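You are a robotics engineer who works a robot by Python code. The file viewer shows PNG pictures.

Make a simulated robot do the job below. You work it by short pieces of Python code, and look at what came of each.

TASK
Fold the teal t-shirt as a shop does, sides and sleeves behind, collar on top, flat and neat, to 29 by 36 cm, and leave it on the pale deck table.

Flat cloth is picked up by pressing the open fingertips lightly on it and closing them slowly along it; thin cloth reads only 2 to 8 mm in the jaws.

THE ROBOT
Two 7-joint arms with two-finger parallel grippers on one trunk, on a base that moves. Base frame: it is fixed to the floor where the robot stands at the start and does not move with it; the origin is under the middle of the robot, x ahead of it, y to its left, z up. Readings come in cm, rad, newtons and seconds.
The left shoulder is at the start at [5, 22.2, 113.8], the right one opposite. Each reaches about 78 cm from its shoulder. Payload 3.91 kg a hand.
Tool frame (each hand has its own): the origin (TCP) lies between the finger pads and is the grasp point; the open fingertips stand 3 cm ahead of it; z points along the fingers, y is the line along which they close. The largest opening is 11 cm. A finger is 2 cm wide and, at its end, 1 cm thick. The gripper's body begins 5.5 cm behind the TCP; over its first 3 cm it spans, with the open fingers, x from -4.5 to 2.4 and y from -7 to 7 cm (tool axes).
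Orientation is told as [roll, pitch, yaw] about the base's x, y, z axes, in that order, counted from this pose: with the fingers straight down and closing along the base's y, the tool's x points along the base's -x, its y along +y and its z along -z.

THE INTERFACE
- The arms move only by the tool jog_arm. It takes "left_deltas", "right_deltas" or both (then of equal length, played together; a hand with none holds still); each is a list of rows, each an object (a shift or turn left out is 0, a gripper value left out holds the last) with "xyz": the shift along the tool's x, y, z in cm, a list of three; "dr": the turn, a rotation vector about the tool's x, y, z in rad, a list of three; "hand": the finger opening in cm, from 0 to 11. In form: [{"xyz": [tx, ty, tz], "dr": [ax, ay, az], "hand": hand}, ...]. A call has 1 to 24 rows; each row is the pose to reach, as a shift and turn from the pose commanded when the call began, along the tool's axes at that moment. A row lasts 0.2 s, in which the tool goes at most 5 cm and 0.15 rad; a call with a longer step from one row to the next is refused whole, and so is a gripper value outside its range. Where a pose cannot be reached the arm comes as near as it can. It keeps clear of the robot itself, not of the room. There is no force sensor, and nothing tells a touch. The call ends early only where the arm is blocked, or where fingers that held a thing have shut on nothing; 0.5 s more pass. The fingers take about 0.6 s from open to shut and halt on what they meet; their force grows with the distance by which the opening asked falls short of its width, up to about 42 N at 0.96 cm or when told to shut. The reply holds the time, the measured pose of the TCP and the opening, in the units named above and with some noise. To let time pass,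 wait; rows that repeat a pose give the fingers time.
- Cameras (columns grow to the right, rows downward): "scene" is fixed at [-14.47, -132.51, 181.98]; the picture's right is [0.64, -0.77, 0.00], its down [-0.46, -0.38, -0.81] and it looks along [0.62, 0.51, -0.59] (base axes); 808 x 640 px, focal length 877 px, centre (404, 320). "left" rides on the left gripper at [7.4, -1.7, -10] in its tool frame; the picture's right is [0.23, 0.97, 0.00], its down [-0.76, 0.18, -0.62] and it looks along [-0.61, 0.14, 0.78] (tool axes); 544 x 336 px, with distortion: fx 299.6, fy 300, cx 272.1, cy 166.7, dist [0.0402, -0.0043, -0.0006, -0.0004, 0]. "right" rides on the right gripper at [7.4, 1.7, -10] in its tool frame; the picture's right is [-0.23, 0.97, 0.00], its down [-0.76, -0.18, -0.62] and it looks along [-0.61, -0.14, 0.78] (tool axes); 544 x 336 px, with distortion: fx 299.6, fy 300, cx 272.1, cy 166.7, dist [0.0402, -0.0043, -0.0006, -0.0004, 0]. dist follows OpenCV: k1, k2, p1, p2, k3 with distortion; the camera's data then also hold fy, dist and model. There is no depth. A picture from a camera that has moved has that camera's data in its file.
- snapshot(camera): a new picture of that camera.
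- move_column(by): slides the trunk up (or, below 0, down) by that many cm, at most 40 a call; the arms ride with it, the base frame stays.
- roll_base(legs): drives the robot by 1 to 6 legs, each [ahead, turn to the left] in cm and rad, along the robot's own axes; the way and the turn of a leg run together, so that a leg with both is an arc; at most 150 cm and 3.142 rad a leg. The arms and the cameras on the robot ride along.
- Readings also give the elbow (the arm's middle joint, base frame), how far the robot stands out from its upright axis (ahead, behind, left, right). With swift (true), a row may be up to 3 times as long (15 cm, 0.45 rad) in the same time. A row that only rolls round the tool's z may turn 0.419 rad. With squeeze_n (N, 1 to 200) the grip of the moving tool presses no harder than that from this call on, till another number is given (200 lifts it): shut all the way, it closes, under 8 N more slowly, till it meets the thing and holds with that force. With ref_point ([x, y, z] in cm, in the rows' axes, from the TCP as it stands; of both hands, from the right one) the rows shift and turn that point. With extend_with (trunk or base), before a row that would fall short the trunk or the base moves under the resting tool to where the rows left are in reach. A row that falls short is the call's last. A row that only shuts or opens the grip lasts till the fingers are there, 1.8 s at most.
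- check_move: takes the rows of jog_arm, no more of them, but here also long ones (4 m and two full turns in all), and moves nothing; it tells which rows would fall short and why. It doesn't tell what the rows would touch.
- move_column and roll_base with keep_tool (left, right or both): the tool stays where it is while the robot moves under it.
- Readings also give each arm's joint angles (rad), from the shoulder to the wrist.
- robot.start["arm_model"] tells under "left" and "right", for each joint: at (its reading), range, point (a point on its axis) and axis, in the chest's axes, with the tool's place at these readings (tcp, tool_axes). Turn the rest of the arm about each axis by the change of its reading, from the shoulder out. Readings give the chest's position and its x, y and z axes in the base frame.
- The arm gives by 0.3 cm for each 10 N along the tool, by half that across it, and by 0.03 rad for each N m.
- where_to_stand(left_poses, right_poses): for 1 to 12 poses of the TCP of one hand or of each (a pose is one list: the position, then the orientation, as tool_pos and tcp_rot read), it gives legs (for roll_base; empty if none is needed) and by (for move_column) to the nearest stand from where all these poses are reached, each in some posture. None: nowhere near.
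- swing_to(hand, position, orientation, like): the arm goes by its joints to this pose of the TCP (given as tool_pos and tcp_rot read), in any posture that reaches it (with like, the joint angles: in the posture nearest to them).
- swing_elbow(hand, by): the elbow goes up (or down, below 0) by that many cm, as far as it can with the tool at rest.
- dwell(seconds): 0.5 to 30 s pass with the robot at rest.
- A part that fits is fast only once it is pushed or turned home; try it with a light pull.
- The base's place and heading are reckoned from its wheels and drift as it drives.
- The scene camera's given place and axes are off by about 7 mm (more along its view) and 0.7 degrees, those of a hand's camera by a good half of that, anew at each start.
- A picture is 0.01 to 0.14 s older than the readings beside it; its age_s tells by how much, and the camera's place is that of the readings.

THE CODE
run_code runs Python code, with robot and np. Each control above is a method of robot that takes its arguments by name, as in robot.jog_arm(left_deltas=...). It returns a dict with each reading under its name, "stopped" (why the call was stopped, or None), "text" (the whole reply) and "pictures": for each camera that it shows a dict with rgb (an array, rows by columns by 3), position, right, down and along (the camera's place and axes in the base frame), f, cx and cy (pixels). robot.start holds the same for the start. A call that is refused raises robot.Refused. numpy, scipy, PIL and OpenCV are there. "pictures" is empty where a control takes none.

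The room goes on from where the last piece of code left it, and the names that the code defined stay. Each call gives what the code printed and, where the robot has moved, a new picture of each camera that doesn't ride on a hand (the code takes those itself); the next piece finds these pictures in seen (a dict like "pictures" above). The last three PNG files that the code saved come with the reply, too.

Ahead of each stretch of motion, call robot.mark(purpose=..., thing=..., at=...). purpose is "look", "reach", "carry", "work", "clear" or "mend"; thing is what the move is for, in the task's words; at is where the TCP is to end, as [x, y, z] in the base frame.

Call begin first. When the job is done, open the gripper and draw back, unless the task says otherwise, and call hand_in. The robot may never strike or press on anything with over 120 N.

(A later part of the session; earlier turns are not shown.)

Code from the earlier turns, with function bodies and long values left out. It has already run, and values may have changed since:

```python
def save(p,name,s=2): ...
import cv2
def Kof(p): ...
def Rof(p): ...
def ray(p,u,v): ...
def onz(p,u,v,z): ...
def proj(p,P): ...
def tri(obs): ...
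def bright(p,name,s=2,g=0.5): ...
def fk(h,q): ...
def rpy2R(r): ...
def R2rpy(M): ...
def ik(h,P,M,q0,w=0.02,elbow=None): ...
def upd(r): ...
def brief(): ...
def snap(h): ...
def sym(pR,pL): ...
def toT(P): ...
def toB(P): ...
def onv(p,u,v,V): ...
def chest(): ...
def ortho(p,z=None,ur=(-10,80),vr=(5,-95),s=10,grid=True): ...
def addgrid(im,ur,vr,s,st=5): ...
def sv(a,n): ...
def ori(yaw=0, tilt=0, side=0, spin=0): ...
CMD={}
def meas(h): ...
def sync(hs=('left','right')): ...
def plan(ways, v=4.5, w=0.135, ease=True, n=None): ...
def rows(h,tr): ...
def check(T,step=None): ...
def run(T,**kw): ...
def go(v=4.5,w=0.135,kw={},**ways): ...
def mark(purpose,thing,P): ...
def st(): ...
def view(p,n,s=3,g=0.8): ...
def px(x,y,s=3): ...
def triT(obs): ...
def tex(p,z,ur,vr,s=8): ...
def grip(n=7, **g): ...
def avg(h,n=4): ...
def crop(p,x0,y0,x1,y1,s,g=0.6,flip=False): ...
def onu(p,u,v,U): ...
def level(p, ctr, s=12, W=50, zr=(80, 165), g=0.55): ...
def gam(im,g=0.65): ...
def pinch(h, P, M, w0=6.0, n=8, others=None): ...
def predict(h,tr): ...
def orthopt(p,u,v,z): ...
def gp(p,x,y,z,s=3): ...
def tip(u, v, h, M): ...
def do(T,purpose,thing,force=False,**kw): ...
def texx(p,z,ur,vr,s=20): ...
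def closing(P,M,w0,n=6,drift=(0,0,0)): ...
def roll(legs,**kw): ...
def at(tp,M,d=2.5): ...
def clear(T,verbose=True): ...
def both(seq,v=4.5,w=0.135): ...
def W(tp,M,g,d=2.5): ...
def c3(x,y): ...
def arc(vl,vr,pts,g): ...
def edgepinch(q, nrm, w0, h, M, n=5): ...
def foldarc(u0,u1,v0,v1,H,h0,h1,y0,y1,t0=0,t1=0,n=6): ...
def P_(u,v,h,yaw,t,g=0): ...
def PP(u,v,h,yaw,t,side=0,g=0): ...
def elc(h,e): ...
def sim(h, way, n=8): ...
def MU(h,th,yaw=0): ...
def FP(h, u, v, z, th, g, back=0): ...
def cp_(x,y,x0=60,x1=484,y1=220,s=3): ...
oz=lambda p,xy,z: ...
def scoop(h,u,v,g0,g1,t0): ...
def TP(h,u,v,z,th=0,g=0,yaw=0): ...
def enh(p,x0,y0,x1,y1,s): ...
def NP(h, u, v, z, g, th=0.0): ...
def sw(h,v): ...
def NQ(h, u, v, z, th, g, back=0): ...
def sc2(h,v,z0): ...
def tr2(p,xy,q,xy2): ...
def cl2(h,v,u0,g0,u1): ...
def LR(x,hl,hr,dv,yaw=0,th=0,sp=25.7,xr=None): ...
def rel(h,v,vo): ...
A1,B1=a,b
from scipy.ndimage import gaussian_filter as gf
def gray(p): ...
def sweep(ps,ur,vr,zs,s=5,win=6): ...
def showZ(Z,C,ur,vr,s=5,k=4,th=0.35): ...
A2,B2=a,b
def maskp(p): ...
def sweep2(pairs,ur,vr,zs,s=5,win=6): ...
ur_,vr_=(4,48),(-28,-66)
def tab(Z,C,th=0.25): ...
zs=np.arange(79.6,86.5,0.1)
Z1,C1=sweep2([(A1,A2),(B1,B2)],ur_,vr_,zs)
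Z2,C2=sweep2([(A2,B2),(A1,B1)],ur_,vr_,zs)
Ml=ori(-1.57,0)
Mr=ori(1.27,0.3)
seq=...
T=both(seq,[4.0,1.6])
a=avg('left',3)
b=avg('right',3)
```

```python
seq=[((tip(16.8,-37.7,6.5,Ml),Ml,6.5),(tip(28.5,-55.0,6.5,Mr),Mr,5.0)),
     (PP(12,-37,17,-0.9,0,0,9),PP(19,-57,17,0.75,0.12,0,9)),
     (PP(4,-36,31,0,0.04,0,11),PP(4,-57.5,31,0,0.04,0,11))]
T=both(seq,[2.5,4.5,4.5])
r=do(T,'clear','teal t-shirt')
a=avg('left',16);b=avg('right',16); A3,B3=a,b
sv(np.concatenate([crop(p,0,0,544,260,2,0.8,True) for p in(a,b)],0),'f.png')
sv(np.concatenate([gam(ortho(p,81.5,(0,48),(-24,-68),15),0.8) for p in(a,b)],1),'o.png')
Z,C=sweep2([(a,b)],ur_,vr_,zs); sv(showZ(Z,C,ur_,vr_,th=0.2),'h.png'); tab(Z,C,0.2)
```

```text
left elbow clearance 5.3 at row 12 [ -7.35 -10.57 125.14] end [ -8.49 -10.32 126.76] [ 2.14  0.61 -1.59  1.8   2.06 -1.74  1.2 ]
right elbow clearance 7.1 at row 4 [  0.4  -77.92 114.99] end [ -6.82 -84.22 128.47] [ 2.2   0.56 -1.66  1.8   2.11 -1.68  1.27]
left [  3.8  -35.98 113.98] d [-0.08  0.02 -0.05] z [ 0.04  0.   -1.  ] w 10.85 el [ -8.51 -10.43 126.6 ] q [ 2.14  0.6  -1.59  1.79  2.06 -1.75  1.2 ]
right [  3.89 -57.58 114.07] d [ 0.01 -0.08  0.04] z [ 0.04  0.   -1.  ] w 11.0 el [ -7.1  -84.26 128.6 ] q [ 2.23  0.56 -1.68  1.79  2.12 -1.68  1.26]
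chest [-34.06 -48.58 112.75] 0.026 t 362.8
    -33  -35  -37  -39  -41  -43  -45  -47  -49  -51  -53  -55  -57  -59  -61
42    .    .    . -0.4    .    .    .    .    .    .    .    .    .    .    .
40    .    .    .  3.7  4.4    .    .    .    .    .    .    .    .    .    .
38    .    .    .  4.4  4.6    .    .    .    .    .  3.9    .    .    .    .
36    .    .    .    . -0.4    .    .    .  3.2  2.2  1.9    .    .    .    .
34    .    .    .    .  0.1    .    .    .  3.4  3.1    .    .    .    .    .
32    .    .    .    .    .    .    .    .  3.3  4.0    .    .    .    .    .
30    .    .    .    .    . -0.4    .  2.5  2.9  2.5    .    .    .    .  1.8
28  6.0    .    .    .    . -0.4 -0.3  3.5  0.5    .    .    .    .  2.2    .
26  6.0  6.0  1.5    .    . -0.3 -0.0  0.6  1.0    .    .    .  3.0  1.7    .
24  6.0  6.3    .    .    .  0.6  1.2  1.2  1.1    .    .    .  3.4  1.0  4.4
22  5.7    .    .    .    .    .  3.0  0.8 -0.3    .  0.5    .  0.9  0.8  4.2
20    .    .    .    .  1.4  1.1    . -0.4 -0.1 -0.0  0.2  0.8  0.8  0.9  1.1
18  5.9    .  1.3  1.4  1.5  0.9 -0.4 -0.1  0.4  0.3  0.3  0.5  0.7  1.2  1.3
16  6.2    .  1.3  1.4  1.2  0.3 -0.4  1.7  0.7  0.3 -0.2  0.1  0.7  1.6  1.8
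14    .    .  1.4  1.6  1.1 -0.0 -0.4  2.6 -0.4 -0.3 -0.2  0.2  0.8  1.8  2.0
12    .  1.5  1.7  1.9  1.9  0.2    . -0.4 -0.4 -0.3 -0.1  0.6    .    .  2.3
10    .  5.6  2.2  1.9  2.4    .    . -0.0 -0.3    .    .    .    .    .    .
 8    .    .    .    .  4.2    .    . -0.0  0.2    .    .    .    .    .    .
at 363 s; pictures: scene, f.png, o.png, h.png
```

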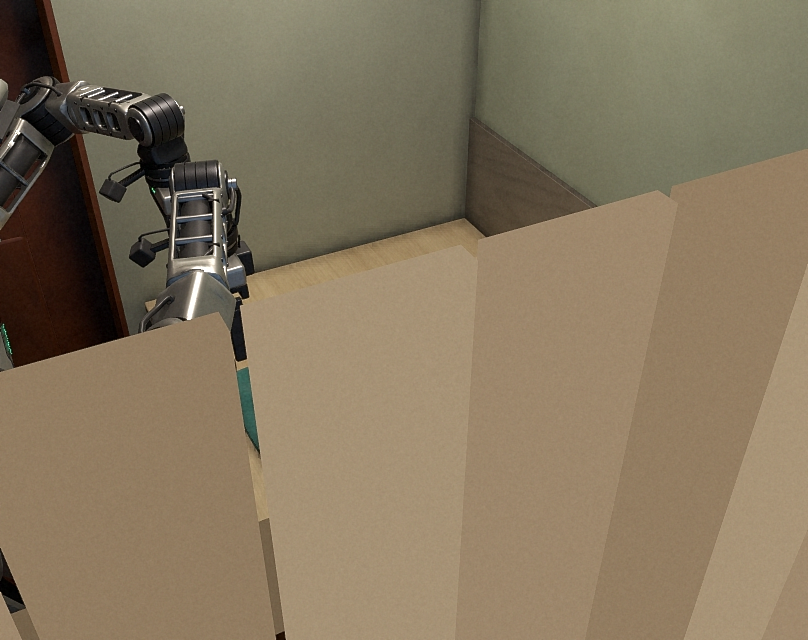

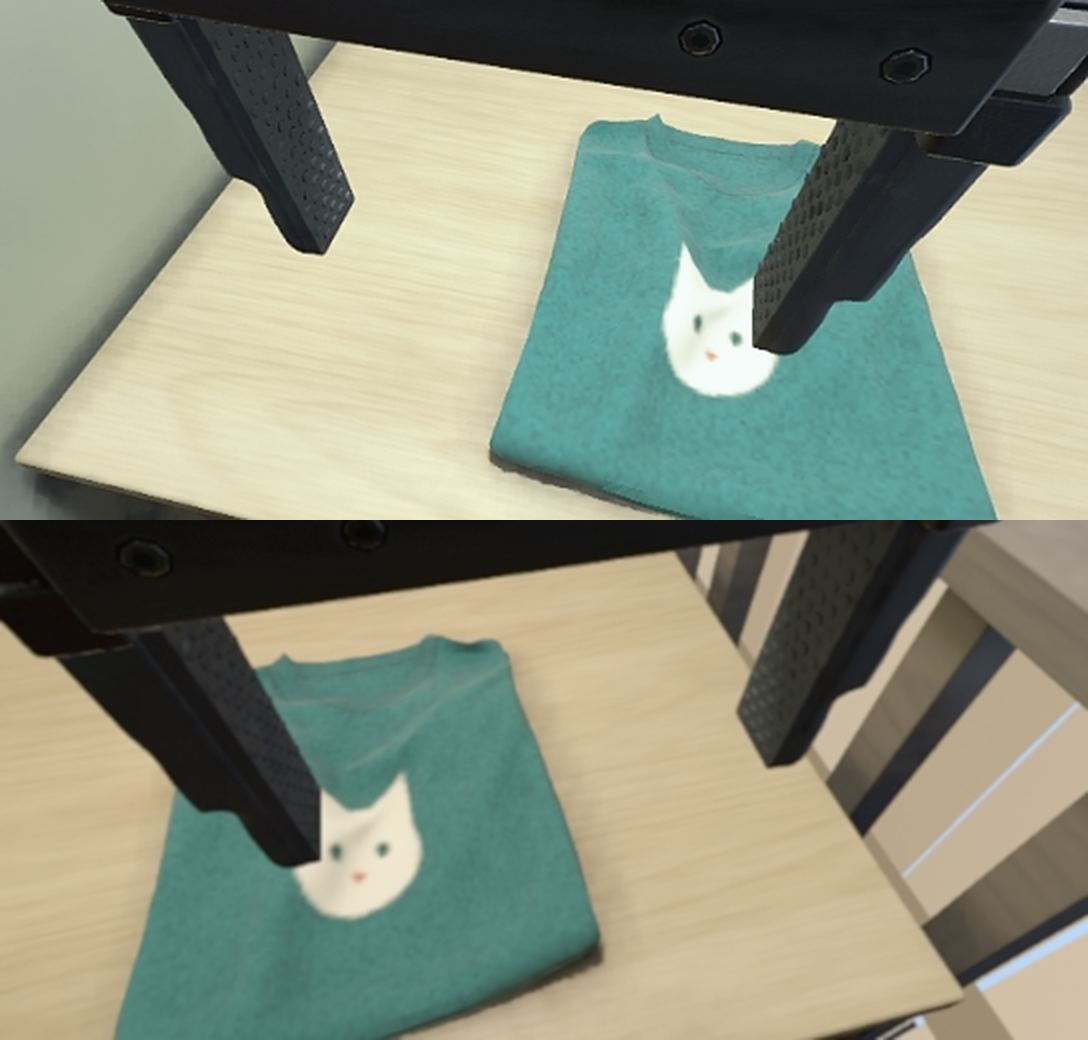

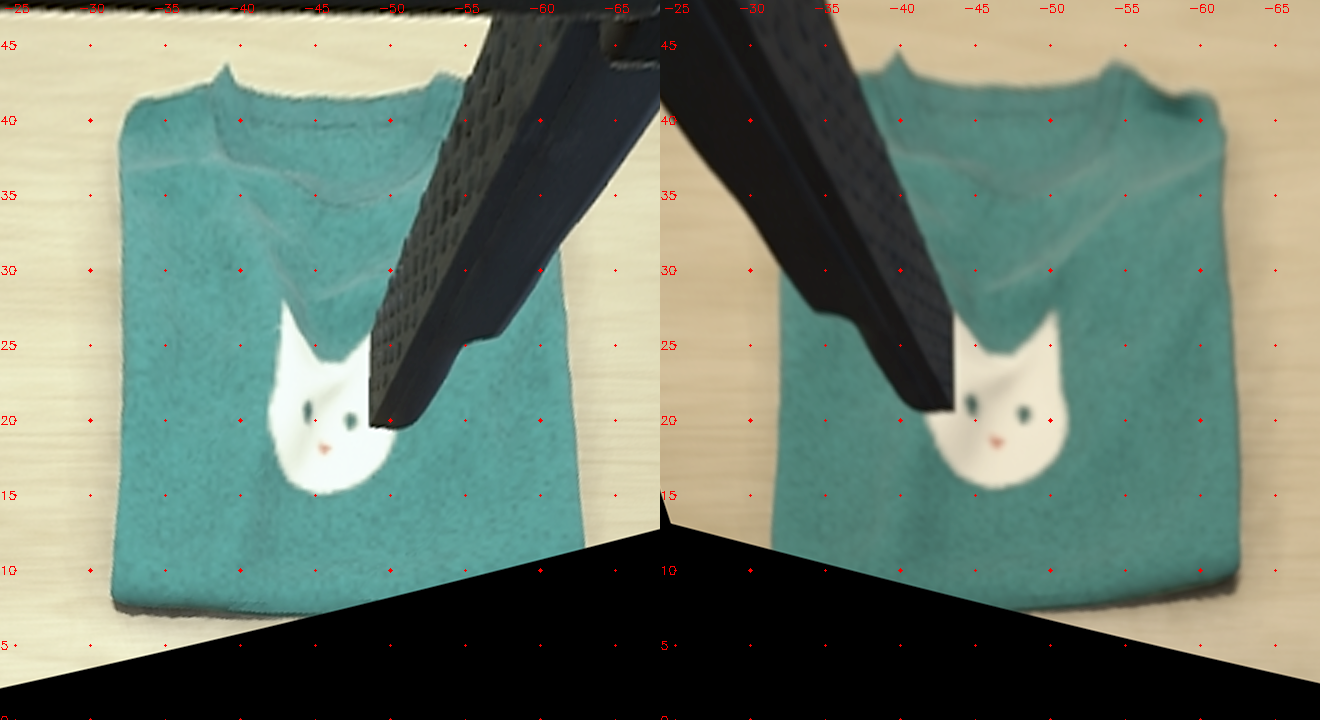

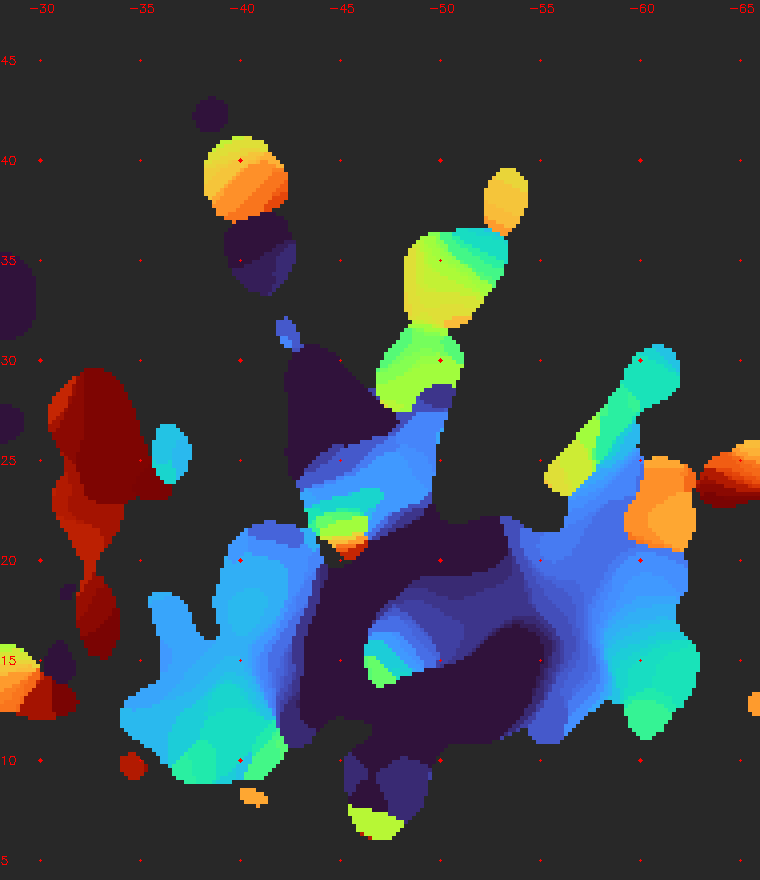

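```python
s=10; ur=(0,50); vr=(-24,-70)
def tm(p,z,du=0,dv=0):
    im=ortho(p,z,(ur[0]+du,ur[1]+du),(vr[0]+dv,vr[1]+dv),s,False).astype(int)
    return ((im[...,1]-im[...,0]>22)&(im[...,1]>70)).astype(np.uint8)
for z in(81.0,81.8):
    ma=tm(A3,z); mb=tm(B3,z,0.5,-0.8); n0=min(ma.shape[0],mb.shape[0]); n1=min(ma.shape[1],mb.shape[1])
    m=cv2.morphologyEx((ma[:n0,:n1]|mb[:n0,:n1]),cv2.MORPH_OPEN,np.ones((3,3),np.uint8))
    c=max(cv2.findContours(m,cv2.RETR_EXTERNAL,cv2.CHAIN_APPROX_NONE)[0],key=cv2.contourArea)
    (cx,cy),(w,h),an=cv2.minAreaRect(c); f=np.zeros_like(m); cv2.drawContours(f,[c],-1,1,-1)
    print(z,'rect %.1f x %.1f, angle %.1f, fill %.2f'%(w/s,h/s,an,cv2.contourArea(c)/(w*h)),'widths',[f[(50-u)*s].sum()/s for u in(12,20,28,36)],'centre',50-cy/s,-24-cx/s)
Z,C=sweep2([(A3,B3)],ur_,vr_,np.arange(77.5,85,0.1),win=8); tab(Z+1.6,C,0.2)
sv(f*255,'m.png')
```

```text
81.0 rect 32.8 x 36.7, angle 2.1, fill 0.87 widths [np.float64(32.9), np.float64(31.8), np.float64(31.0), np.float64(28.7)] centre 25.432711791992187 -47.27829132080078
81.8 rect 31.9 x 35.9, angle 2.0, fill 0.87 widths [np.float64(31.9), np.float64(30.7), np.float64(29.9), np.float64(28.6)] centre 24.845306396484375 -47.28604736328125
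    -33  -35  -37  -39  -41  -43  -45  -47  -49  -51  -53  -55  -57  -59  -61
42    .    .  0.5    .    .    .    .    .    .    .    .    .    .    .    .
40    .    .    .  5.5  6.0    .    .    .    .    .    .    .    .    .    .
38    .    .    .  6.0    .    .    .    .    .    .    .    .    .    .    .
36    .    .    .    .  1.2    .    .    .    .    .    .    .    .    .    .
34    .    .    .    .  1.7    .    .    .  5.1  4.7    .    .    .    .    .
32    .    .    .    .    .    .    .    .  4.6  4.9    .    .    .    .    .
30    .    .    .    .    .  0.9    .    .  4.5  4.6    .    .    .    .    .
28    .    .    .    .    .  1.2  1.3  1.6  4.6    .    .    .    .  3.6    .
26    .    .    .    .    .  1.3  1.6  2.2  2.6    .    .    .  4.6  3.1    .
24    .    .    .    .    .  2.2  2.8  2.8  2.8    .    .    .  2.8  2.6  5.8
22    .    .    .    .  2.7  3.0  3.1  2.8  1.6  1.5  1.6    .  2.5  2.4  5.8
20    .    .    .  3.0  3.0  2.7  1.0  1.0  1.5  1.6  1.8  2.3  2.4  2.6  2.7
18    .    .    .  3.0  3.0  2.5  1.5  1.5  1.9  1.9  1.9  2.1  2.4  2.8  2.9
16    .    .  2.9  3.0  2.8  1.9  1.5  2.3  2.3  1.9  1.6  1.8  2.4  3.1  3.3
14    .    .  3.0  3.1  2.8  1.6  1.2  1.2  1.2  1.3  1.4  1.8  2.5  3.4  3.6
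12    .  3.1  3.3  3.5  3.2  1.8  1.4  1.1  1.1  1.3  1.5    .    .    .    .
10    .    .  3.3  3.5  4.0    .  1.8  1.6  1.1    .    .    .    .    .    .
 8    .    .    .    .    .    .    .  1.8  1.8    .    .    .    .    .    .
at 363 s; pictures: m.png
```

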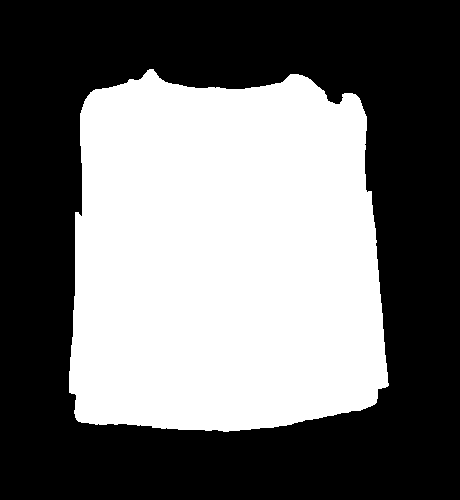

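```python
def edges(p,z,u,dv=0):
    im=ortho(p,z,(u-0.5,u+0.5),(-24+dv,-70+dv),20,False).astype(float).mean(0); t=np.where((im[:,1]-im[:,0]>8)&(im[:,1]>60)&(im[:,1]>im[:,2]-15))[0]
    return -24-t[0]/20,-24-(t[-1]+1)/20
for dv in(0,-0.8):
  for u in(13,17,22):
    zz=np.arange(80,85.5,0.1); ea=np.array([edges(A3,z,u) for z in zz]); eb=np.array([edges(B3,z,u+0.5,dv) for z in zz])
    i=np.argmin(abs(ea[:,0]-eb[:,0])); j=np.argmin(abs(ea[:,1]-eb[:,1]))
    print(dv,u,'left %.1f at h %.1f, right %.1f at h %.1f, width %.1f'%(ea[i,0],zz[i]-80,eb[j,1],zz[j]-80,ea[i,0]-eb[j,1]))
for u in(10,13,17,22,28,34,38):
    print(u,'near cams %.1f'%(edges(A3,82.3,u)[0]-edges(B3,82.3,u+0.5,-0.8)[1]))
```

```text
0 13 left -31.6 at h 1.8, right -62.5 at h 2.2, width 30.9
0 17 left -31.9 at h 1.7, right -62.7 at h 1.4, width 30.8
0 22 left -32.0 at h 1.6, right -62.5 at h 1.0, width 30.5
-0.8 13 left -32.0 at h 3.7, right -61.5 at h 3.8, width 29.5
-0.8 17 left -32.2 at h 3.6, right -61.6 at h 3.1, width 29.4
-0.8 22 left -32.4 at h 3.6, right -61.3 at h 2.9, width 28.9
10 near cams 30.2
13 near cams 30.1
17 near cams 29.7
22 near cams 29.2
28 near cams 28.9
34 near cams 28.6
38 near cams 28.8
at 363 s; pictures: none, as the robot has not moved
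```

Request:
hand_in()

```text
Handed in.
```

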